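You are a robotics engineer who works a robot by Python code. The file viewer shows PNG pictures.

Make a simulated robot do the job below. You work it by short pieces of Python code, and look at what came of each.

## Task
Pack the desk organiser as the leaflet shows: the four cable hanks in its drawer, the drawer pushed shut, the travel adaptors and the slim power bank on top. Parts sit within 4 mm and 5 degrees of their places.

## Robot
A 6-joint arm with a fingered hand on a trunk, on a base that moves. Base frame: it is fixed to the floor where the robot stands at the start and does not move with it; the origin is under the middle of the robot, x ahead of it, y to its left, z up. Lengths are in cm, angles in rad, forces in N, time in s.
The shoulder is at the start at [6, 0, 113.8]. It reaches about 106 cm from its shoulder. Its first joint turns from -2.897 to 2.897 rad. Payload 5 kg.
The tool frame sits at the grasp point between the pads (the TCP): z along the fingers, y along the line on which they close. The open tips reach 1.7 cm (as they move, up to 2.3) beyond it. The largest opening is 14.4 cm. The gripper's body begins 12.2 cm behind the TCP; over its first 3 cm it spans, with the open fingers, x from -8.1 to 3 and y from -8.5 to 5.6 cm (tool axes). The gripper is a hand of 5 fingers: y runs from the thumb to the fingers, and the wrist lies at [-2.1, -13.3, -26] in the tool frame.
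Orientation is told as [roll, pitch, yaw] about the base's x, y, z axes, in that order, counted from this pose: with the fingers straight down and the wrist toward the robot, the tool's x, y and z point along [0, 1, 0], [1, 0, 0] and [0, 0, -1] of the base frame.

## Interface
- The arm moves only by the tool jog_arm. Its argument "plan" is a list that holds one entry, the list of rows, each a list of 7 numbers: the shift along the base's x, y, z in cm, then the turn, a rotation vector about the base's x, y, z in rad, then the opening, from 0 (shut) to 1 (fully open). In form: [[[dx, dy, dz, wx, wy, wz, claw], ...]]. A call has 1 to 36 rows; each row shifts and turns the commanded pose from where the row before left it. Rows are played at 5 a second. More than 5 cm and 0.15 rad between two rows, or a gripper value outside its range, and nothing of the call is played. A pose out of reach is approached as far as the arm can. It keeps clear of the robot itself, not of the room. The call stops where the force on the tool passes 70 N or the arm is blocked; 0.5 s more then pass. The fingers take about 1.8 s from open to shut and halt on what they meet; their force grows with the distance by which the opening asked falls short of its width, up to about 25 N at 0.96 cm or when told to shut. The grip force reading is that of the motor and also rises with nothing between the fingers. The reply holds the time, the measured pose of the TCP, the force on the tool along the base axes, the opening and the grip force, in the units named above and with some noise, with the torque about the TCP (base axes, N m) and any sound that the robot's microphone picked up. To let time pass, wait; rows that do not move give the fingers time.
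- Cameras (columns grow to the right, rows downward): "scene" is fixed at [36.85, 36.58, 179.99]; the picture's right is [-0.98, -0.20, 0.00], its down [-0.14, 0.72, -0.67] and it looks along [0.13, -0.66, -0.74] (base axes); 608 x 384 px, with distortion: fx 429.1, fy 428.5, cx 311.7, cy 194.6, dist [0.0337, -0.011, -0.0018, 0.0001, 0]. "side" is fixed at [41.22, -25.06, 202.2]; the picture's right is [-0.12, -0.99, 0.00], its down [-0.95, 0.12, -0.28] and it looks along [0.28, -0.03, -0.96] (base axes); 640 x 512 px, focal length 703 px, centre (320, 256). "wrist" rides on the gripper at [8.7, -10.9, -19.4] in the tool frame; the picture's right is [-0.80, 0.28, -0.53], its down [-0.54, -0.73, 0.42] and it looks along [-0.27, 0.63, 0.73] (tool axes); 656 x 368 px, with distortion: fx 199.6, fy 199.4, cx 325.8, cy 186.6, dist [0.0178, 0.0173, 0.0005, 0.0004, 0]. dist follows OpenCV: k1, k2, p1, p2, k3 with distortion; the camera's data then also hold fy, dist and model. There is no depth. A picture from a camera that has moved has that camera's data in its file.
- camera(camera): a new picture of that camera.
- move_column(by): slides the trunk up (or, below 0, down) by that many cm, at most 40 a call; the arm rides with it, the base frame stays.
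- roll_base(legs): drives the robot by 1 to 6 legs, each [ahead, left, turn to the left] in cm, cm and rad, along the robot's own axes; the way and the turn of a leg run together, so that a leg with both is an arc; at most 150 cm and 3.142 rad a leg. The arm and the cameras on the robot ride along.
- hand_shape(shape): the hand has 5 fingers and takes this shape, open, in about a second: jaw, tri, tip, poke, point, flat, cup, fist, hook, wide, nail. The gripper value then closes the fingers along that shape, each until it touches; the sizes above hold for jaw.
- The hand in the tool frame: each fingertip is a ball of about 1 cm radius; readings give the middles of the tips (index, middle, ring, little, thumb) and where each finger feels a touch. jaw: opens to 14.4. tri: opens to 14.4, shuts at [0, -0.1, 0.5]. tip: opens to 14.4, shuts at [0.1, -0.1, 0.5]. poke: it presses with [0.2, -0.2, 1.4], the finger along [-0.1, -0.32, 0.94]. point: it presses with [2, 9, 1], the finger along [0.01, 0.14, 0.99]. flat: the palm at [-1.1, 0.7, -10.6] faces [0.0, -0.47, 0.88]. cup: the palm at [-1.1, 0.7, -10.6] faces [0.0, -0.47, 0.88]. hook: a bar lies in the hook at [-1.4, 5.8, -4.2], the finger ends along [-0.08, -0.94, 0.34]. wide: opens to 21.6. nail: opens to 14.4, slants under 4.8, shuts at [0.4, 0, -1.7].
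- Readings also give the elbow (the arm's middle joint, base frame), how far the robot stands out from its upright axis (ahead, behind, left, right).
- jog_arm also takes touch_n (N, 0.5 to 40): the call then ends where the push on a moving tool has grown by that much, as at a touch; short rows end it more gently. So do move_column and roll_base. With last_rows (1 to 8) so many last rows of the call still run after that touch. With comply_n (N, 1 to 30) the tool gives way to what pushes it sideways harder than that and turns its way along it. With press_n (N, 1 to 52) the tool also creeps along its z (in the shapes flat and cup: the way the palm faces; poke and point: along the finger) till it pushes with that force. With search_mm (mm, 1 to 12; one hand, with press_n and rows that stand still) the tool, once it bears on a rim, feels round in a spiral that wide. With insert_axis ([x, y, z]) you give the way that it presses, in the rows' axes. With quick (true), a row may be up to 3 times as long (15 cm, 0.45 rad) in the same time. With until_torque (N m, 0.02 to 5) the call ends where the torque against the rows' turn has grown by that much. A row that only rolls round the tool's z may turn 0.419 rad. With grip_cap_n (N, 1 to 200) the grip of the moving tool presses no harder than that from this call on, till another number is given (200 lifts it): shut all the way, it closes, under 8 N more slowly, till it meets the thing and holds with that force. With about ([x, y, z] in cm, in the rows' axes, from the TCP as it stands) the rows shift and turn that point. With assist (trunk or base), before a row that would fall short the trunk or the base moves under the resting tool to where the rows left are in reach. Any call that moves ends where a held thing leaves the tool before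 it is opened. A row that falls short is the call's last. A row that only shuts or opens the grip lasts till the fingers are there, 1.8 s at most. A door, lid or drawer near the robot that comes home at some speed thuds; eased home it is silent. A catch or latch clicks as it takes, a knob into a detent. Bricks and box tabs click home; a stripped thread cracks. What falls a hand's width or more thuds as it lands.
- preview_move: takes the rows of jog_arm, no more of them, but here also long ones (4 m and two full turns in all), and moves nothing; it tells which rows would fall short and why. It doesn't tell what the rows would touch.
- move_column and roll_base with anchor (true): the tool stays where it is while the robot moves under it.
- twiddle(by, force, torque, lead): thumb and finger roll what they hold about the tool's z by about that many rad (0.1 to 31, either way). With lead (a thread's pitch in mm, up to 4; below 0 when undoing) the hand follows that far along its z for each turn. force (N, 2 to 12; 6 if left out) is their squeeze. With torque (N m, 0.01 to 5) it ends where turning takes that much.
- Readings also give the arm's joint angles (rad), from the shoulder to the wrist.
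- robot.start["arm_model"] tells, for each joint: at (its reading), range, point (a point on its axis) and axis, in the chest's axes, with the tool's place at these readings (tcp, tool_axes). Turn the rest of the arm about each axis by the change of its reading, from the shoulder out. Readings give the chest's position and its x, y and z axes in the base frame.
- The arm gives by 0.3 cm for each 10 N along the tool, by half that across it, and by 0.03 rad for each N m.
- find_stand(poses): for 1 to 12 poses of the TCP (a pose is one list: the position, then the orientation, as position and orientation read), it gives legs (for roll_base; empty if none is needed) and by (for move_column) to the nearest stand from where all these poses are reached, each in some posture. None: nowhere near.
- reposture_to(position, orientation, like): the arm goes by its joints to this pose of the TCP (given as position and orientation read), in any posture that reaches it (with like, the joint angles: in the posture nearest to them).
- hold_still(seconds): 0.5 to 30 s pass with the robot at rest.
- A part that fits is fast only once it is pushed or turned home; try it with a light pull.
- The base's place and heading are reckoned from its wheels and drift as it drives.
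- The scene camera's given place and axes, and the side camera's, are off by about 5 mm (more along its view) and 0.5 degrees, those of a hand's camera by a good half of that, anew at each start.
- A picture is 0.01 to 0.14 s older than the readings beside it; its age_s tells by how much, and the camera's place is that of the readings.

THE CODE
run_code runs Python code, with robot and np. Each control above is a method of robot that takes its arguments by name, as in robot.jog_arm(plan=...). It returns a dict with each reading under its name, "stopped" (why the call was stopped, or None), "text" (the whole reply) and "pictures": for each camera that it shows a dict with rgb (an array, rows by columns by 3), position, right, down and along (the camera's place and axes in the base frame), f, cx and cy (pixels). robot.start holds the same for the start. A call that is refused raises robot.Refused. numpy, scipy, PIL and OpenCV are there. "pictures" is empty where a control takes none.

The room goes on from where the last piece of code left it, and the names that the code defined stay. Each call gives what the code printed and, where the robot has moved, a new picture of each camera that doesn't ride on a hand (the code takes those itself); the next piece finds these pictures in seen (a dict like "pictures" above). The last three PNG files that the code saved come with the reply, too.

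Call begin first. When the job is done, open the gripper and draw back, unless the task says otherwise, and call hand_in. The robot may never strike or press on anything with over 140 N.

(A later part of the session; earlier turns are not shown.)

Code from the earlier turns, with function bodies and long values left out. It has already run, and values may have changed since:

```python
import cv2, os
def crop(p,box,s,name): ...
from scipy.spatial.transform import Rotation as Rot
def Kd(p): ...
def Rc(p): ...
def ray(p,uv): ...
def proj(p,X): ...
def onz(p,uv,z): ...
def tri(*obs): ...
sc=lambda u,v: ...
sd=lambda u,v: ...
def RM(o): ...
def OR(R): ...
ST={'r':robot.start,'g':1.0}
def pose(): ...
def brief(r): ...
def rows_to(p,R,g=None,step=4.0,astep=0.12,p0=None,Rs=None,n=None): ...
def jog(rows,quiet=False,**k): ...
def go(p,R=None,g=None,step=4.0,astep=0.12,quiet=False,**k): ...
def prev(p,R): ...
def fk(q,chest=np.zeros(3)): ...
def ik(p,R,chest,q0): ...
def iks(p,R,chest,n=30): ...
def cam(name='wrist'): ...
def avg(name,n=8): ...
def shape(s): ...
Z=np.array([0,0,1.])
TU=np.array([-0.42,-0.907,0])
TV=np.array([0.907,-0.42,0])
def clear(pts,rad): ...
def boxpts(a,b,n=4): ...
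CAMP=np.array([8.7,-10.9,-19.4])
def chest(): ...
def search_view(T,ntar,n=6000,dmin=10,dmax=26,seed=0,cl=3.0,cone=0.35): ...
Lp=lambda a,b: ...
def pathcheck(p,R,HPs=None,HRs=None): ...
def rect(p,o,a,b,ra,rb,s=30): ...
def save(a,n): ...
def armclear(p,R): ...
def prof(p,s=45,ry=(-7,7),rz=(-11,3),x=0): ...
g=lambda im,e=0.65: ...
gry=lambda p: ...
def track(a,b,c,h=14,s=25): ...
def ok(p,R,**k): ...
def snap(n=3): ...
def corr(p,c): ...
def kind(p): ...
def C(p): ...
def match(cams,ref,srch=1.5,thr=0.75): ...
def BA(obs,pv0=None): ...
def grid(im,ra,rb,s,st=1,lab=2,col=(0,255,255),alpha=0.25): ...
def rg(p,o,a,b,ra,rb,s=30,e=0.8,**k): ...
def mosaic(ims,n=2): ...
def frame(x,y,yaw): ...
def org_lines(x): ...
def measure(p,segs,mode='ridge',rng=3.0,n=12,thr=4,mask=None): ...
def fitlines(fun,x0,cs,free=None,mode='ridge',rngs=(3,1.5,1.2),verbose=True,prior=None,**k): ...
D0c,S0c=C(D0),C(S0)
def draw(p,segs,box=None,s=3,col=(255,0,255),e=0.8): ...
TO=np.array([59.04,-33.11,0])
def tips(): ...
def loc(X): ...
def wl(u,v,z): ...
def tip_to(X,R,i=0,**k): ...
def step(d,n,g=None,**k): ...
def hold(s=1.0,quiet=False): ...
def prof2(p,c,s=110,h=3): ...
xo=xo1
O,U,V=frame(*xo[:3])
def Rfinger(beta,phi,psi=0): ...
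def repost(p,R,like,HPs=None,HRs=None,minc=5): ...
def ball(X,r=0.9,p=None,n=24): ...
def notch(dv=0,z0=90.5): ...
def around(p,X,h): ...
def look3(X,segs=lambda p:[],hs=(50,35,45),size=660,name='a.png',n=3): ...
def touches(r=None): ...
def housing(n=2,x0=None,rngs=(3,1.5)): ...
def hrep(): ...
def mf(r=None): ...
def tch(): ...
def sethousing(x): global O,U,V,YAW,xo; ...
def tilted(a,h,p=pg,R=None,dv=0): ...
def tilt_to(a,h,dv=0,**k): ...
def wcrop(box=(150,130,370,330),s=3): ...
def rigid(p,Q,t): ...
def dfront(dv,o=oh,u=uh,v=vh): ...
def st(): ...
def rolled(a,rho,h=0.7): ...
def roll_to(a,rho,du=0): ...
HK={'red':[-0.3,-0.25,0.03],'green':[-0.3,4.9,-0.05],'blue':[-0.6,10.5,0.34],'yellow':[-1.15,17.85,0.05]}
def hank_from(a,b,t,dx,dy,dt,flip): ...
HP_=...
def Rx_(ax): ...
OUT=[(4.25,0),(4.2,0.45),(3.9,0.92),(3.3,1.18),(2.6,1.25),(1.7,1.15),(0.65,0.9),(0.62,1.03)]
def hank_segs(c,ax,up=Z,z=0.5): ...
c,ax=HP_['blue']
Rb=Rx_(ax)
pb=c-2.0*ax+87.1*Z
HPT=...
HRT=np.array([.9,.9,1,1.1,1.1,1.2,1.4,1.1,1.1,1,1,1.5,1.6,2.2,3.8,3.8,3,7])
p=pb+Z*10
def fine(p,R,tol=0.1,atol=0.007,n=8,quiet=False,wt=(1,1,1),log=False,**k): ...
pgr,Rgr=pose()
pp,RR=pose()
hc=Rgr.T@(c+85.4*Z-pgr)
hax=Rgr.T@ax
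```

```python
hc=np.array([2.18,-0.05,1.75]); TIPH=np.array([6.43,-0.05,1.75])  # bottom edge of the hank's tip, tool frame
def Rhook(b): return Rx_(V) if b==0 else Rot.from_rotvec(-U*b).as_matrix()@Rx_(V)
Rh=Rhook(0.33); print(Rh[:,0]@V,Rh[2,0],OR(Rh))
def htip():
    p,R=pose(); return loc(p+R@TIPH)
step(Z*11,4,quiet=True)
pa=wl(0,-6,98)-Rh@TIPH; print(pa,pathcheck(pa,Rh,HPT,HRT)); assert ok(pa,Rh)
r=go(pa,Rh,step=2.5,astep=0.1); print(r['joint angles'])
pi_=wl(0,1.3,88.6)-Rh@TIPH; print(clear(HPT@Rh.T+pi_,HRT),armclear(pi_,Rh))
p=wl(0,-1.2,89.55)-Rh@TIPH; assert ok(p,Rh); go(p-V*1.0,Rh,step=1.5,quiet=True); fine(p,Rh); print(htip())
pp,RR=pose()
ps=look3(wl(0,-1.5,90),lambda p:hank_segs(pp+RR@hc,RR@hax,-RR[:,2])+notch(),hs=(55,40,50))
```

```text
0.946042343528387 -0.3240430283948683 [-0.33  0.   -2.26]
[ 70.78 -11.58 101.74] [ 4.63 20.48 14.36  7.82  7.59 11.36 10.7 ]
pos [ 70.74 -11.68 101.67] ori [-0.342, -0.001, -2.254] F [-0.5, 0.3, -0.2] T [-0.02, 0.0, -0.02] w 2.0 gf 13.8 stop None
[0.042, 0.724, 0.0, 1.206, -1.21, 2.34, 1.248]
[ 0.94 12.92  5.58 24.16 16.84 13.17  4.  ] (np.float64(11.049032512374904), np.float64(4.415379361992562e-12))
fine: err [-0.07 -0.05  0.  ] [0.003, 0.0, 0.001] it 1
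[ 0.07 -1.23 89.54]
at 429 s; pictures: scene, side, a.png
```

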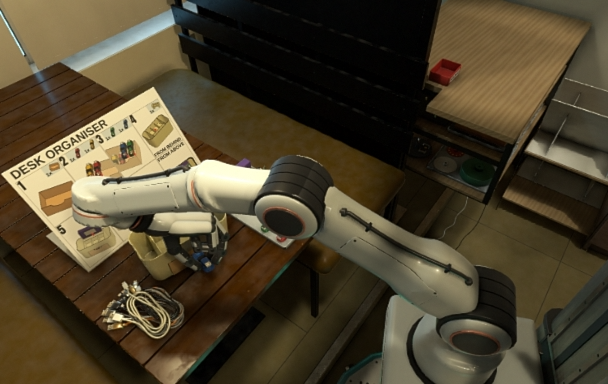

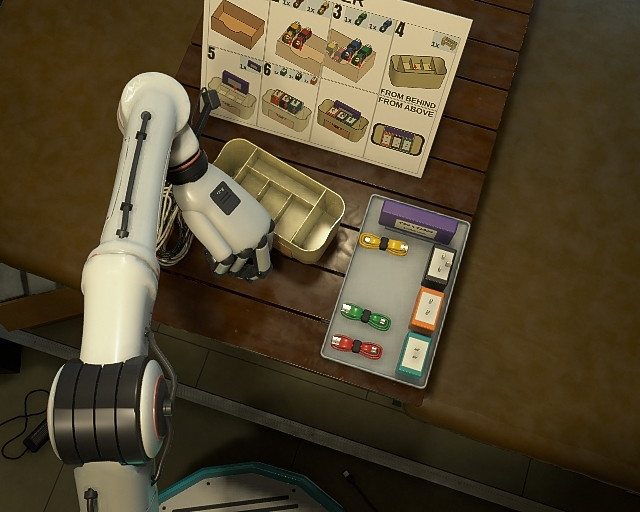

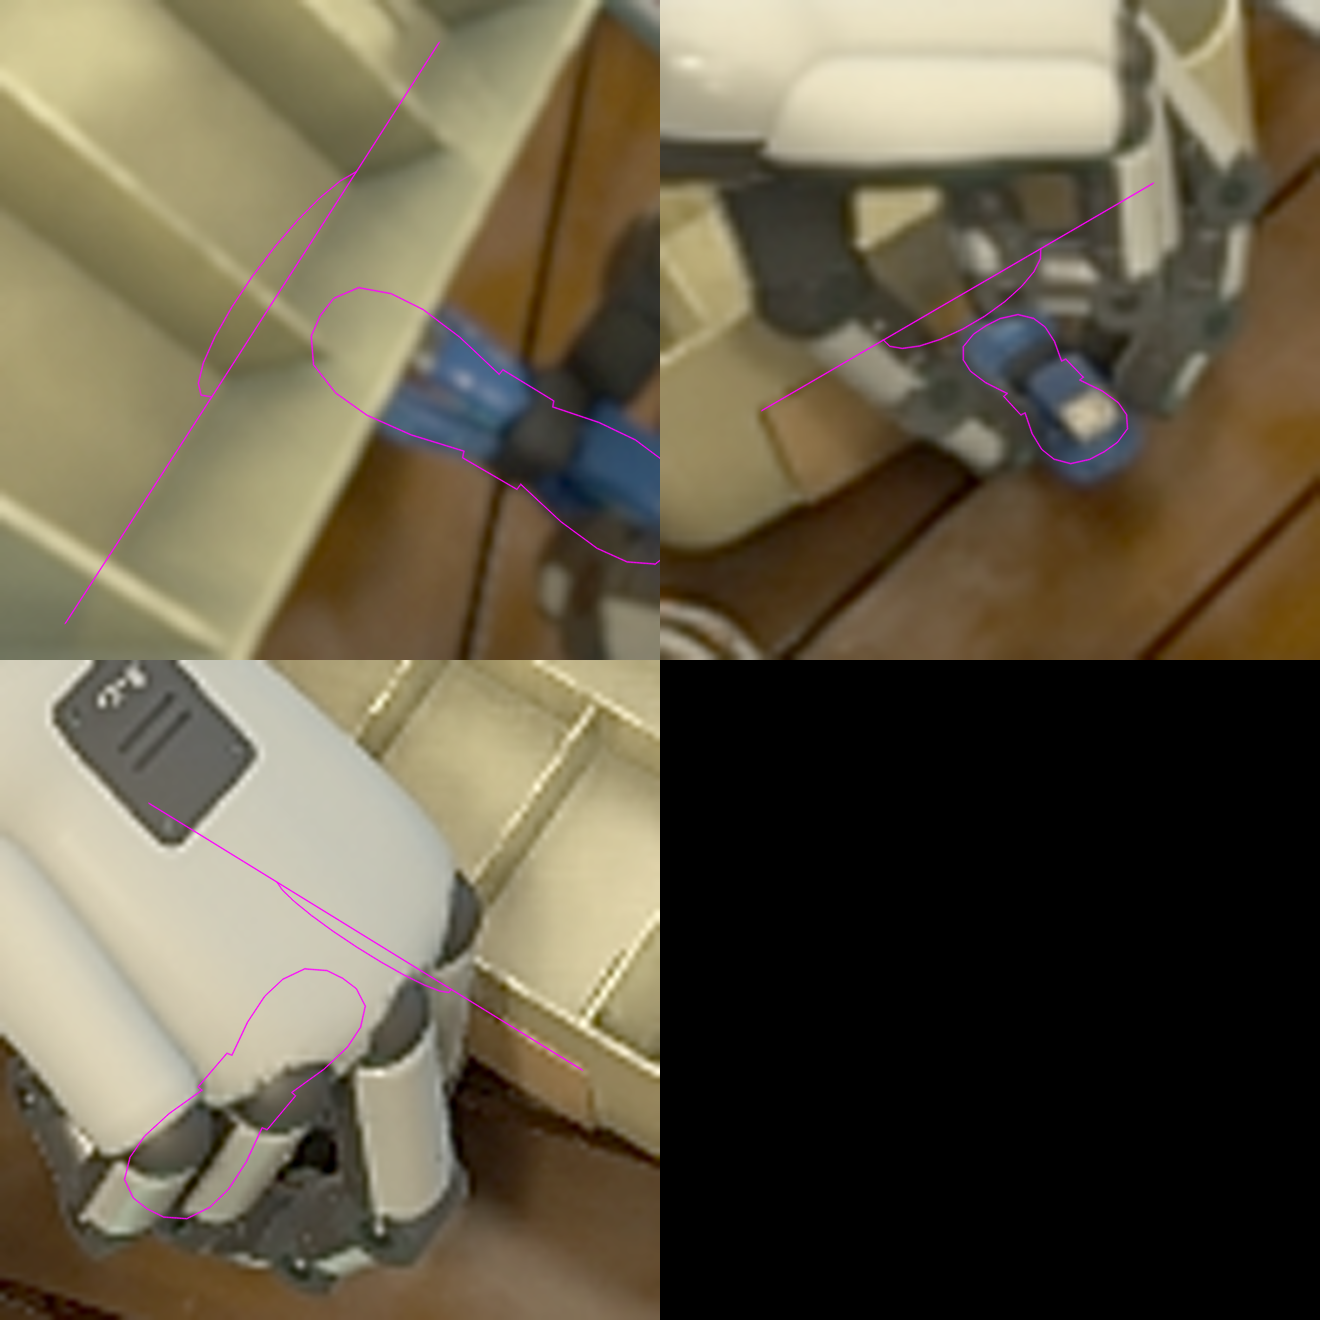

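```python
def st2():
    h=hrep(); print(htip(),mf(),ST['r']['wrist_torque'],ST['r']['width'],h); return float(h.split()[4])
dv0=st2()
for vv in [-0.5,0.0,0.35,0.7,1.0]:
    fine(wl(0,vv,89.22-0.343*vv)-Rh@TIPH,Rh,tol=0.13,n=3,quiet=True); hold(0.6,True); dv=st2()
    if dv-dv0>0.12: break
pp,RR=pose()
ps=look3(wl(0,-1.5,90),lambda p:hank_segs(pp+RR@hc,RR@hax,-RR[:,2])+notch(),hs=(55,28,50))
```

```text
[ 0.08 -1.22 89.56] [ 0.05 -0.33  0.38] [0.01, 0.03, 0.0] 2.0 housing du -0.00 dv 0.03 dyaw -0.001
[ 0.03 -0.53 89.47] [ 0.07 -0.14 -0.29] [0.01, -0.02, 0.01] 2.0 housing du -0.01 dv 0.05 dyaw -0.003
[-0.01 -0.03 89.22] [-0.09  0.04 -0.28] [-0.02, 0.02, -0.04] 2.0 housing du 0.02 dv 0.01 dyaw 0.001
[-0.07  0.32 89.12] [-0.32 -0.05 -0.21] [-0.02, 0.01, 0.0] 2.0 housing du -0.02 dv 0.43 dyaw -0.006
at 435 s; pictures: scene, side, a.png
```

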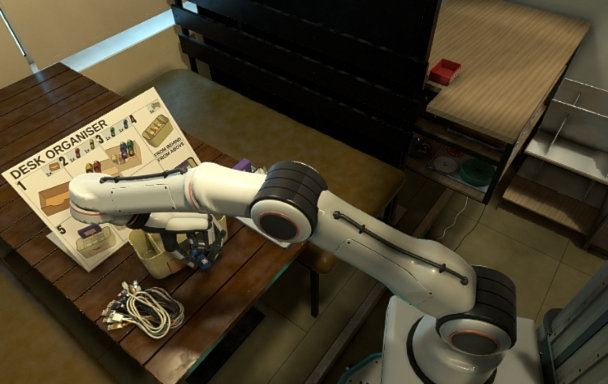

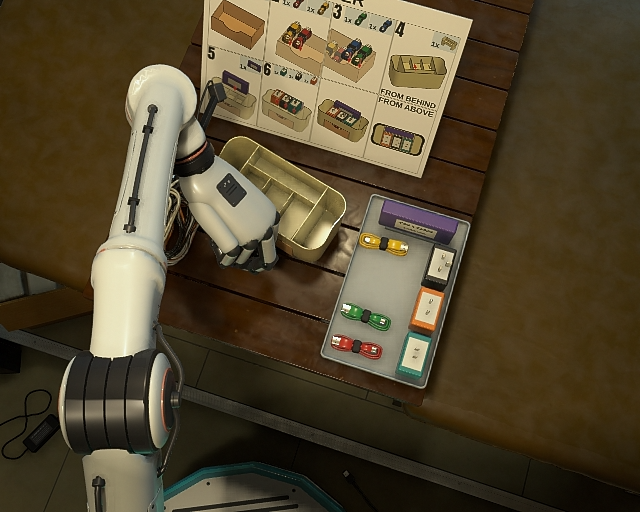

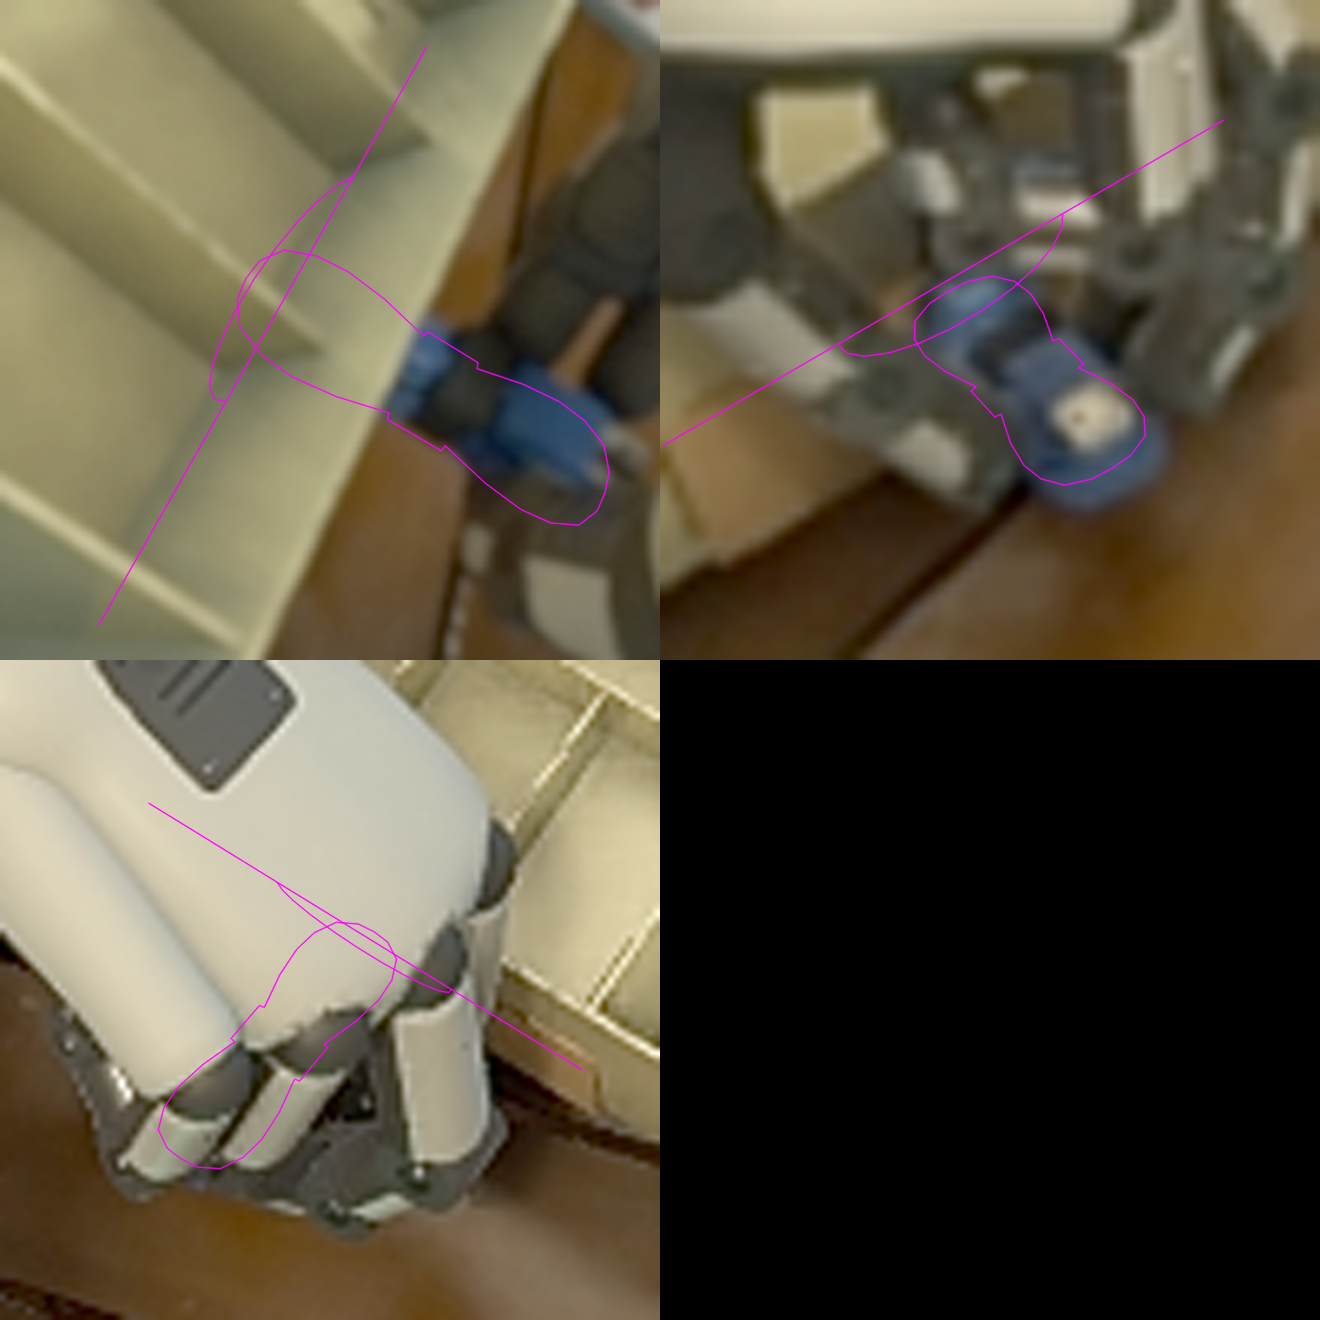

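```python
print(tch(),ST['r']['fingertips'])
x,d=housing(4); print(loc([x[0],x[1],0]))
w=C(snap(4)); crop(w,(180,80,440,320),4.5,'a.png')
save(mosaic([cv2.resize(draw(p_,[],around(p_,wl(0,-1.5,91),h),660/(2*h),e=0.5),(660,660)) for p_,h in [(C(avg('scene',6)),36),(d,60)]]),'b.png')
```

```text
touch: [[1.31, 1.04, 0.58], [-1.08, 1.37, 0.72], -, -, [-0.24, -1.31, 0.54]] [[1.2, 1.76, 0.54], [-1.18, 2.11, 0.51], [-3.61, -0.6, -9.27], [-5.26, -0.8, -10.06], [-0.06, -2.21, 0.36]]
[-0.02  0.43  0.  ]
at 436 s; pictures: scene, side, a.png, b.png
```

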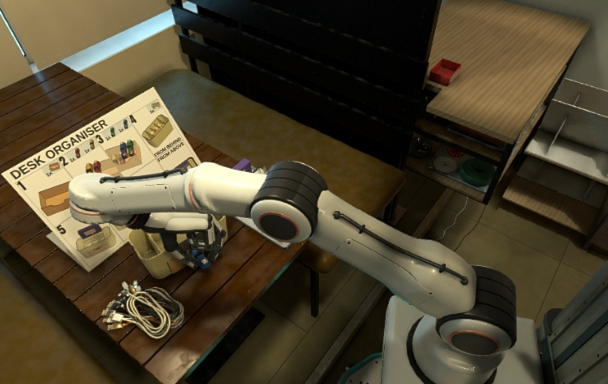

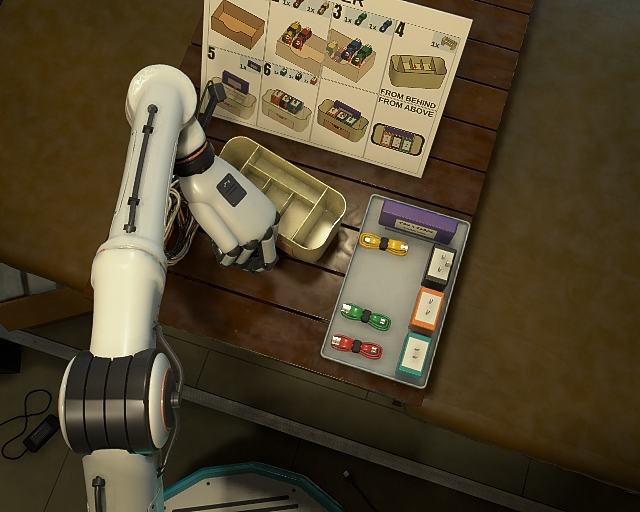

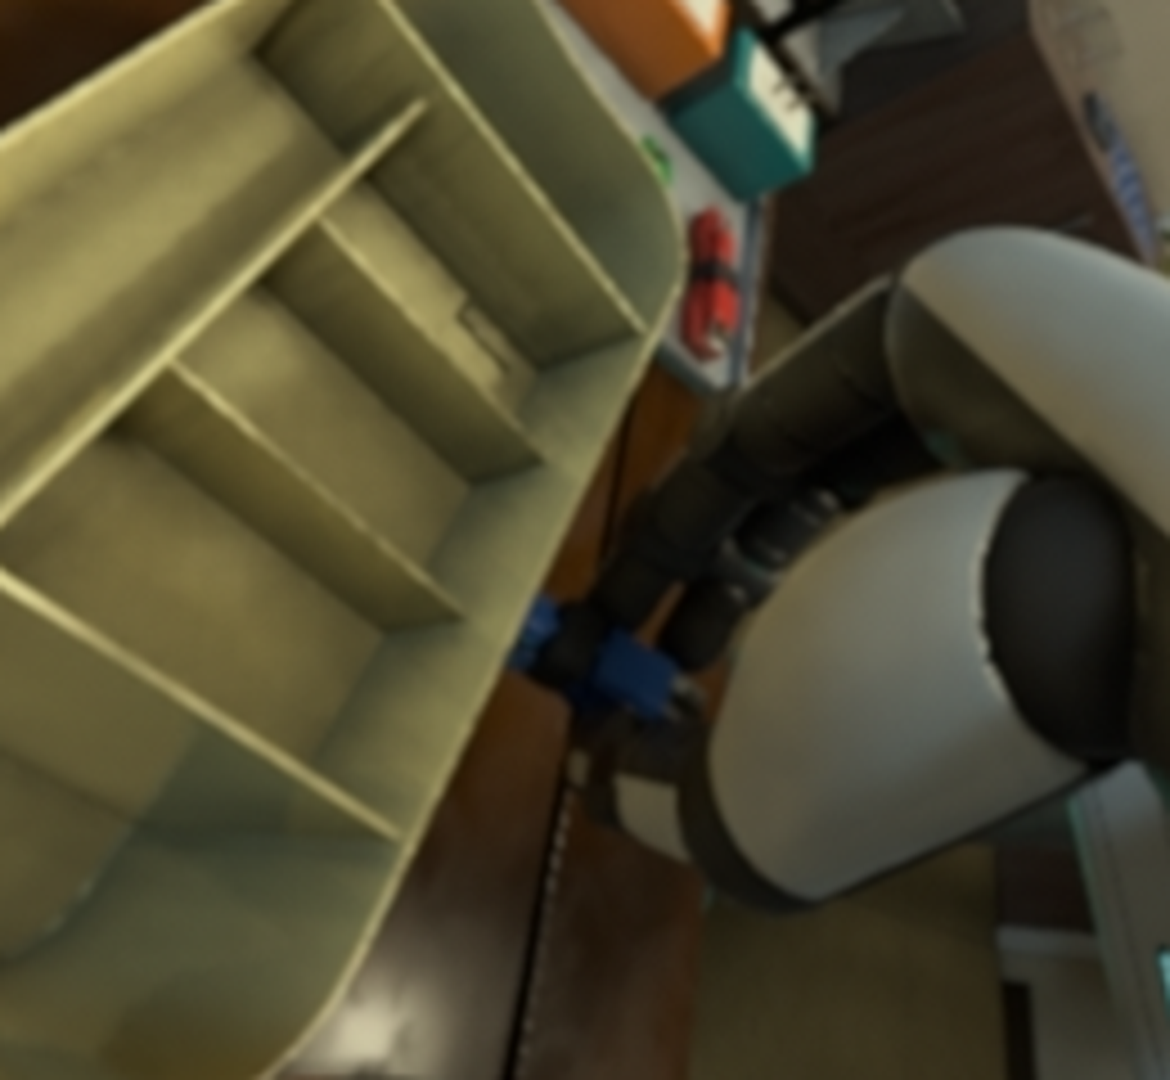

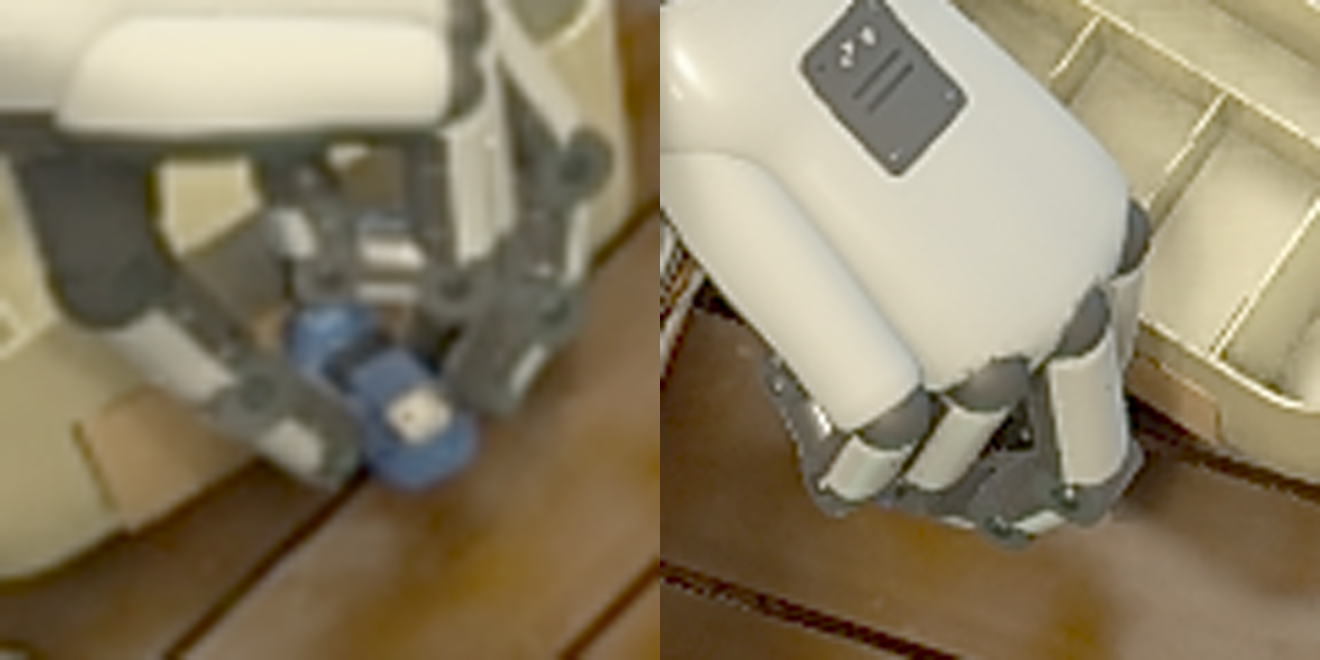

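```python
sethousing(x)
step(-V*1.2+Z*0.3,2,quiet=True)
Rh=Rhook(0.05)
p=wl(0,-1.0,89.15)-Rh@TIPH; assert ok(p,Rh,step=0.5,astep=0.04); go(p,Rh,step=0.5,astep=0.04,quiet=True); fine(p,Rh); hold(0.6,True)
dv0=st2()
for vv in [-0.4,-0.1,0.2,0.5,0.8]:
    fine(wl(0,vv,89.1-0.05*vv)-Rh@TIPH,Rh,tol=0.15,n=2,quiet=True); hold(0.6,True); dv=st2()
    if dv-dv0>0.12: break
x,d=housing(4)
save(mosaic([cv2.resize(draw(p_,[],around(p_,wl(0,-1.5,90),h),660/(2*h),e=0.5),(660,660)) for p_,h in [(C(avg('scene',6)),36),(d,60),(C(snap()),60)]]),'b.png')
```

```text
fine: err [ 0.06  0.01 -0.07] [0.001, -0.002, -0.004] it 1
[-0.03 -0.96 89.11] [ 0.03 -0.16 -0.34] [0.0, -0.02, 0.02] 2.08 housing du -0.02 dv -0.01 dyaw -0.002
[ 0.09 -0.47 89.2 ] [ 0.24 -0.06 -0.31] [-0.01, -0.02, 0.02] 2.09 housing du -0.02 dv -0.00 dyaw -0.002
[-0.03 -0.06 89.06] [-0.36 -0.09  0.07] [0.01, 0.01, -0.01] 2.09 housing du -0.03 dv 0.01 dyaw -0.003
[-0.05  0.16 89.14] [-0.11  0.   -0.12] [-0.04, -0.04, 0.01] 2.09 housing du -0.03 dv 0.03 dyaw -0.004
[ 0.1   0.49 89.01] [-0.22 -0.18 -0.45] [0.04, 0.02, -0.02] 2.09 housing du -0.03 dv 0.01 dyaw -0.003
[-0.08  0.76 89.08] [ 0.12 -0.29 -0.39] [0.04, 0.02, -0.01] 2.09 housing du -0.08 dv 0.32 dyaw -0.005
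at 447 s; pictures: scene, side, b.png
```

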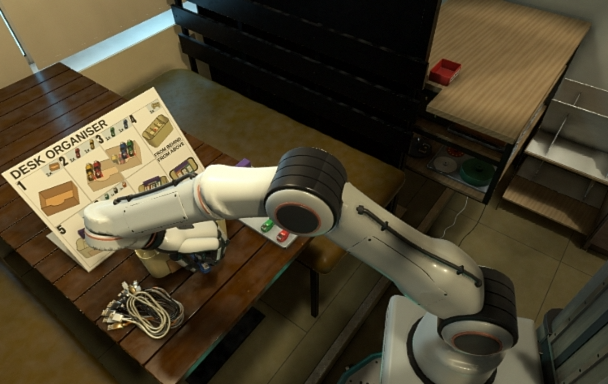

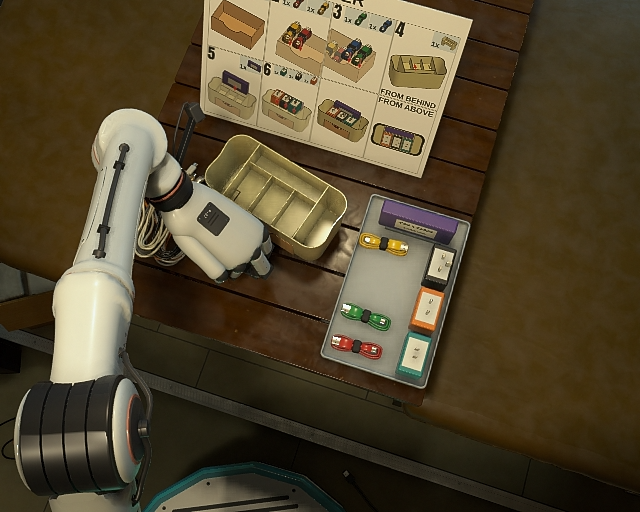

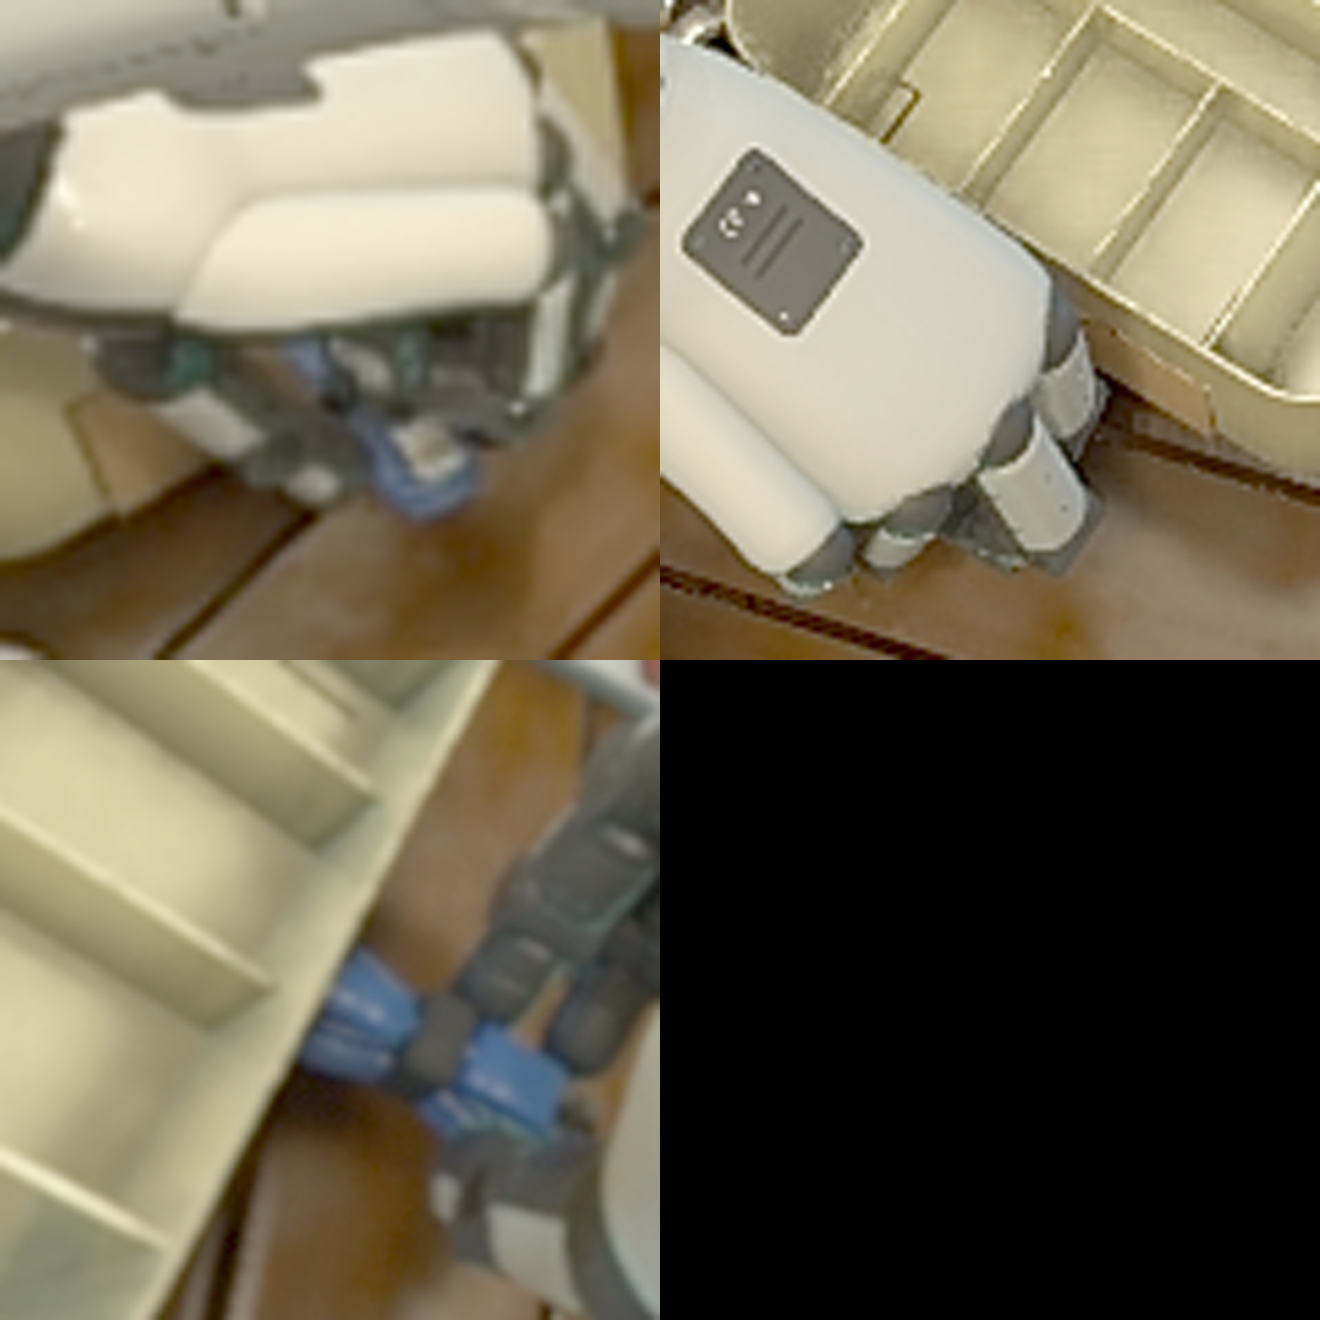

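```python
sethousing(x)
for i in range(7):
    step(-Z*0.12+V*0.02,1,quiet=True); hold(0.7,True); dv=st2()
    if mf()[2]>1.2: break
print(tch())
```

```text
[-0.    0.36 88.95] [ 0.13 -0.24 -0.36] [-0.03, -0.03, 0.02] 1.98 housing du 0.01 dv 0.02 dyaw 0.001
[-0.08  0.51 88.79] [ 0.18 -0.63 -0.01] [0.01, -0.02, -0.01] 1.96 housing du -0.01 dv 0.05 dyaw -0.001
[-0.03  0.73 88.86] [-0.29 -0.5   0.53] [-0.03, -0.01, 0.0] 1.96 housing du 0.01 dv 0.12 dyaw 0.001
[-0.1   0.67 88.61] [ 0.06 -0.82  0.31] [-0.01, -0.02, 0.03] 2.07 housing du -0.01 dv 0.16 dyaw -0.002
[-0.02  0.48 88.64] [ 0.25 -0.82  0.81] [-0.02, -0.01, -0.02] 2.07 housing du -0.02 dv 0.19 dyaw -0.004
[ 0.04  0.66 88.56] [ 0.69 -0.56  0.42] [-0.07, 0.0, -0.01] 2.09 housing du -0.03 dv 0.20 dyaw -0.005
[ 0.1   0.63 88.39] [ 0.2  -0.38  0.53] [-0.07, -0.05, -0.02] 1.94 housing du -0.08 dv 0.25 dyaw -0.008
touch: [[1.38, 1.15, 0.45], [-1.09, 1.32, 0.84], -, -, [-0.15, -1.25, 0.58]]
at 455 s; pictures: scene, side
```

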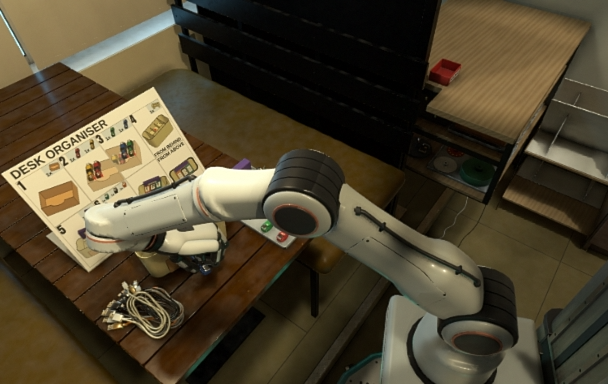

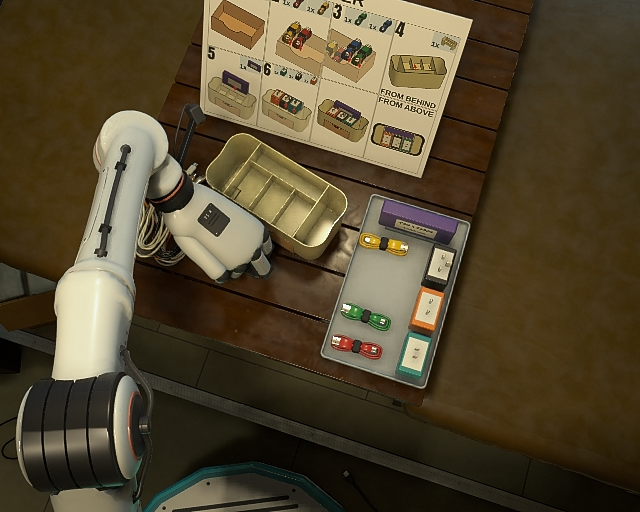

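```python
x,d=housing(3); sethousing(x)
r=jog([[0,0,0,0,0,0,0.0]]*2,grip_cap_n=25); hold(0.5,True); st2()
pc0,Rc0=pose(); E=wl(0,-0.05,88.98)
def crow(b,dz=0,dv=0):
    Q=Rot.from_rotvec(-U*b).as_matrix(); return E+Q@(pc0-E)+Z*dz+V*dv,Q@Rc0
p,R=crow(0.5); print(clear(HPT@R.T+p,HRT),armclear(p,R),ok(p,R))
def drawer_out(d,x):
    # side picture rectified on the drawer's top plane, in the housing frame x
    o,u,v=frame(*x[:3]); return rg(d,o+90.45*Z,u,v,(-9,10),(-3,2),35,e=0.7,lab=1)
ims=[drawer_out(d,x)]
for b in [0.15,0.3,0.42]:
    p,R=crow(b,-0.05-0.2*b,0.1); go(p,R,step=0.3,astep=0.03,quiet=True); hold(0.5,True); st2()
    x,d=housing(3); ims.append(drawer_out(d,x))
save(mosaic(ims),'a.png')
save(mosaic([cv2.resize(draw(p_,[],around(p_,wl(0,-1.5,90),h),660/(2*h),e=0.5),(660,660)) for p_,h in [(C(avg('scene',6)),36),(C(snap()),60)]]),'b.png')
```

```text
pos [ 75.87 -15.7   90.39] ori [-0.048, -0.001, -2.26] F [-0.3, -0.8, -0.1] T [-0.03, 0.01, -0.02] w 2.0 gf 24.7 stop None
[ 0.17  0.38 88.34] [ 0.26 -0.29  0.21] [-0.01, 0.0, -0.01] 1.96 housing du -0.00 dv 0.00 dyaw -0.000
PREVIEW would fall short: row 5 (row 5: joint 5 at its end (1 is at the shoulder); short by 0.4 cm and 0.052 rad; no clear posture reaches the last pose from here; it does with the base 10.0 cm ahead and 0.0 to the left; it does with the tool turned by [0.017, -0.489, -0.192] rad about the base axes; with assist the robot looks for a place from which the rows are in reach)
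[ 0.63  8.46  6.09 23.78 15.27 13.15  4.48] (np.float64(10.698609847828632), np.float64(0.8776603484373119)) False
[-0.05  0.46 88.23] [-0.1  -0.36 -0.12] [0.0, -0.01, -0.02] 1.85 housing du -0.09 dv 0.30 dyaw -0.007
[ 0.22  0.38 88.15] [ 0.01  0.14 -0.12] [0.02, 0.05, 0.02] 1.89 housing du -0.02 dv 0.53 dyaw -0.002
[ 0.16  0.05 87.97] [-0.11  0.19 -0.41] [0.0, 0.01, -0.02] 1.92 housing du -0.02 dv -0.13 dyaw -0.003
at 464 s; pictures: scene, side, a.png, b.png
```

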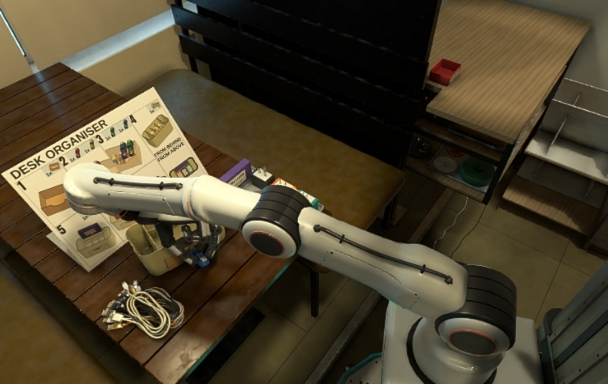

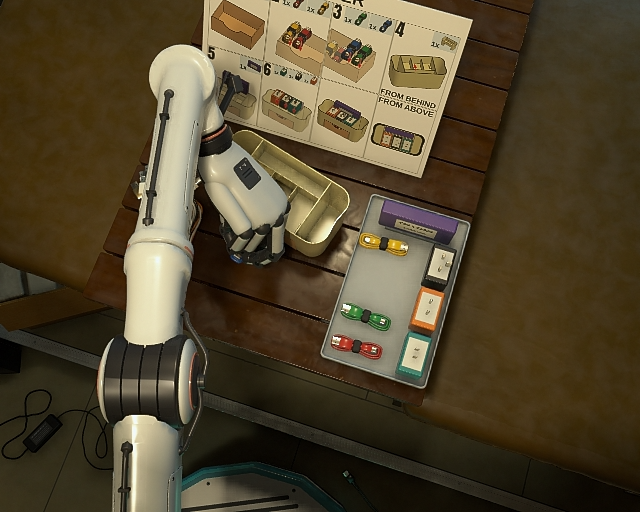

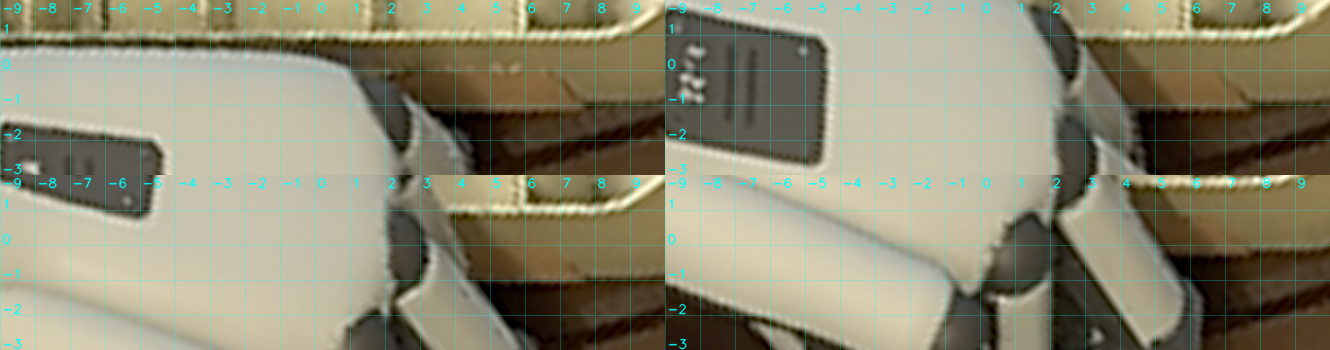

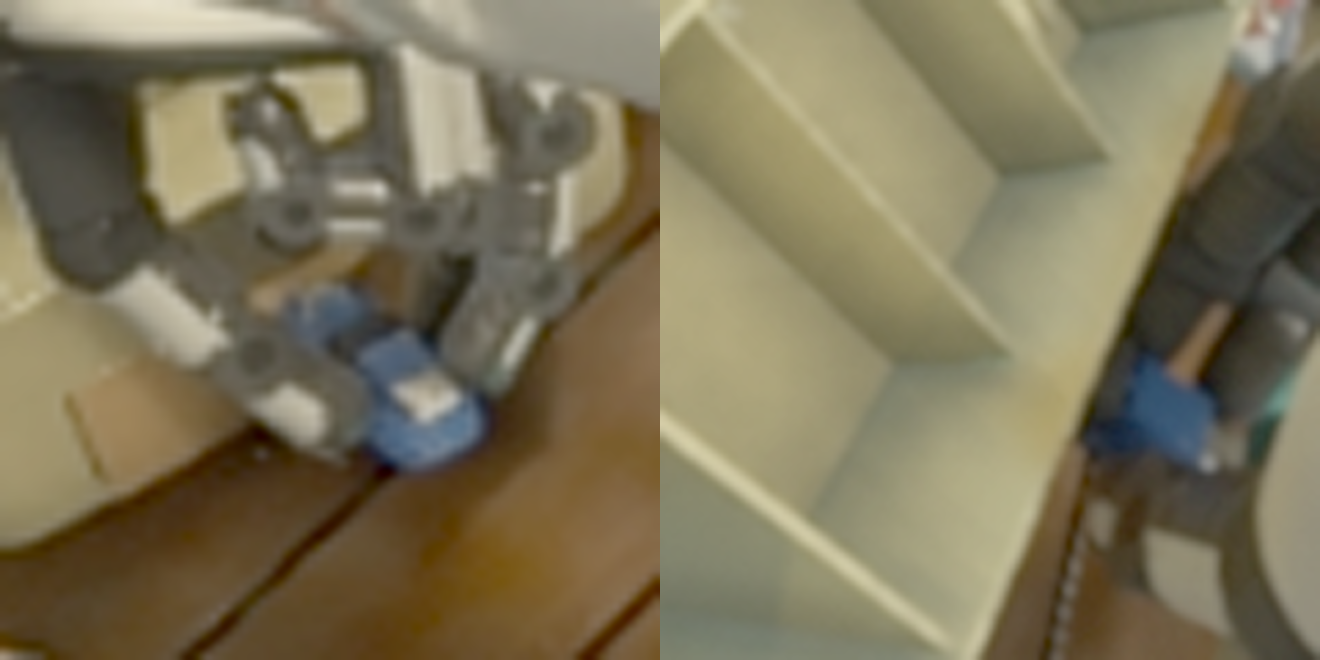

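```python
step(-V*2.5,3,quiet=True)
p=wl(3,-9,100); R=Rx_(V); assert ok(p,R); go(p,R,step=2.5,astep=0.08,quiet=True)
p=np.array([62,-30,104.]); R=RM([0,0,0.6]); 
rows=rows_to(p,RM([0,0,-0.8]),astep=0.1)+rows_to(p,R,p0=p,Rs=RM([0,0,-0.8]),astep=0.1); print(robot.preview_move(plan=[rows])['text'].split('\n')[0])
r=jog(rows); print(r['joint angles'])
x0=xo.copy(); x0[:2]+=0.75*V[:2]; x,d=housing(4,x0); sethousing(x); print(xo[:3])
save(rg(D0c,TO+85.1*Z,TU,TV,(-50,18),(-10,42),19,st=2,lab=4,e=0.6),'a.png')
w=C(snap()); pp,RR=pose(); save(draw(w,hank_segs(pp+RR@hc,RR@hax,-RR[:,2]),(220,160,360,300),6,e=0.6),'b.png')
```

```text
every row is in reach
pos [ 62.05 -30.24 103.66] ori [0.004, -0.004, 0.6] F [0.2, -0.9, 0.9] T [-0.01, -0.01, 0.01] w 1.93 gf 25.2 stop None
[0.826, 0.25, 0.0, 1.85, 0.4, 1.264, -2.154]
[ 81.1  -19.71  -0.71]
at 475 s; pictures: scene, side, a.png, b.png
```

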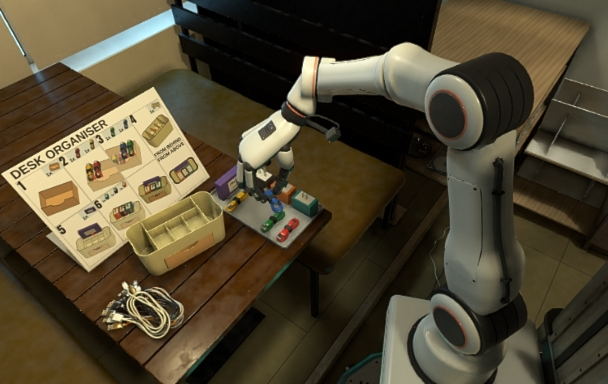

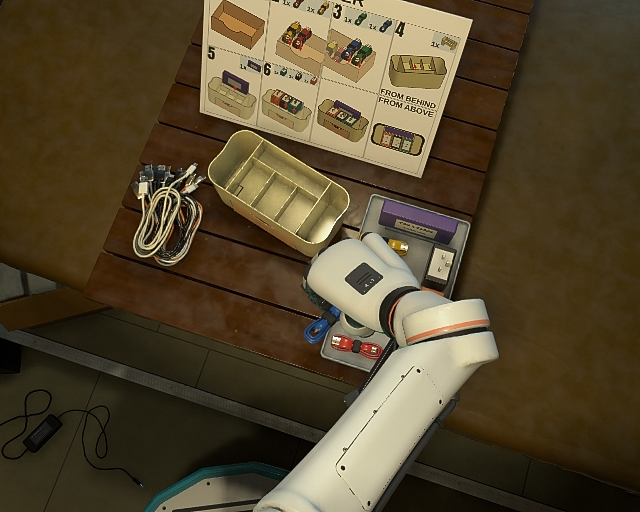

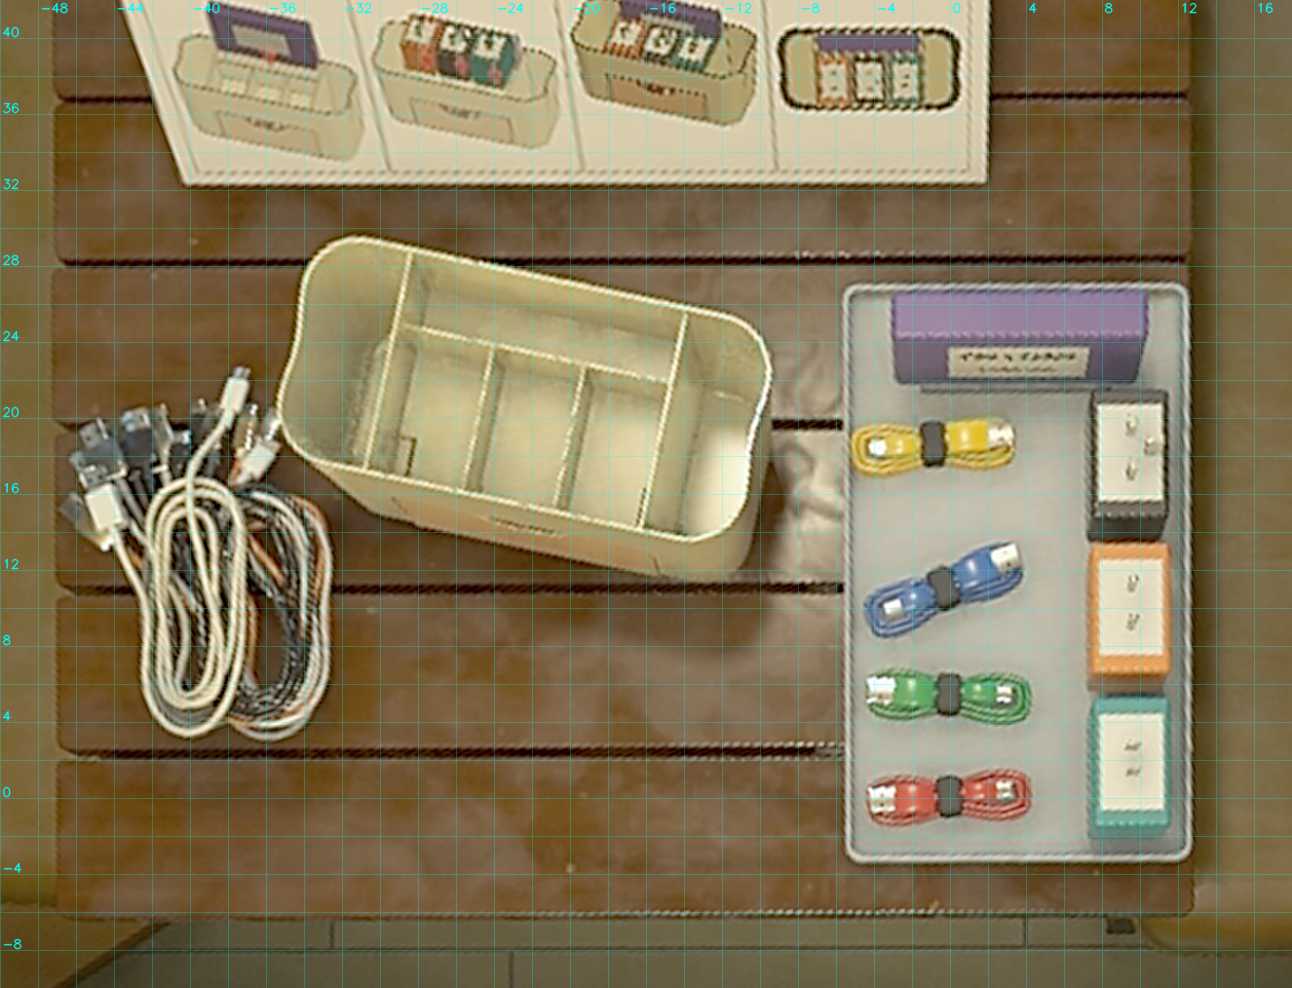

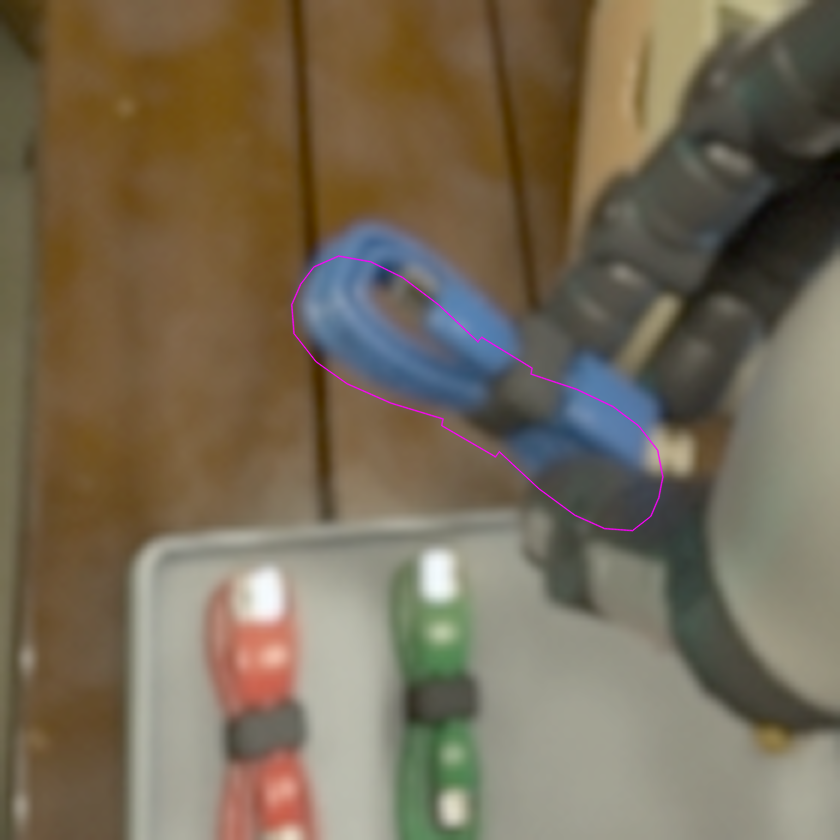

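```python
ZT=85.1
def tw(u,v,z): return TO+u*TU+v*TV+z*Z
Rp=Rx_(-TV/np.linalg.norm(TV))
p=tw(-10.5,2.5,ZT+1.85); print(clear(HPT@Rp.T+p,HRT))
assert ok(p+Z*8,Rp); go(p+Z*8,Rp,step=2.5,astep=0.1,quiet=True); go(p+Z*1.0,Rp,step=1.5,quiet=True)
jog([[0,0,0,0,0,0,0.0]]*2,grip_cap_n=8,quiet=True)
for i in range(10):
    step(-Z*0.18,1,quiet=True); hold(0.5,True); print(pose()[0][2],mf())
    if mf()[2]>0.8: break
for g_ in [0.16,0.2,0.28]: jog([[0,0,0,0,0,0,g_]],quiet=True)
hold(0.5,True); print(tch()); step(Z*6,4)
d=C(avg('side',3)); w=C(snap())
save(mosaic([rg(p_,TO+(ZT+0.5)*Z,TU,TV,(-17,-3),(-7,8),44) for p_ in [d,w]]),'a.png')
```

```text
[ 2.25 23.2   0.55 10.64 13.26  0.17 14.44]
87.82 [ 0.25  0.03 -0.36]
87.66 [-0.14  0.15 -0.3 ]
87.5 [-0.28 -0.15  0.95]
None
pos [ 65.51 -24.74  93.46] ori [-0.002, -0.005, 1.142] F [0.5, 0.2, 0.2] T [0.01, 0.01, -0.01] w 4.09 gf 0.1 stop None
at 487 s; pictures: scene, side, a.png
```

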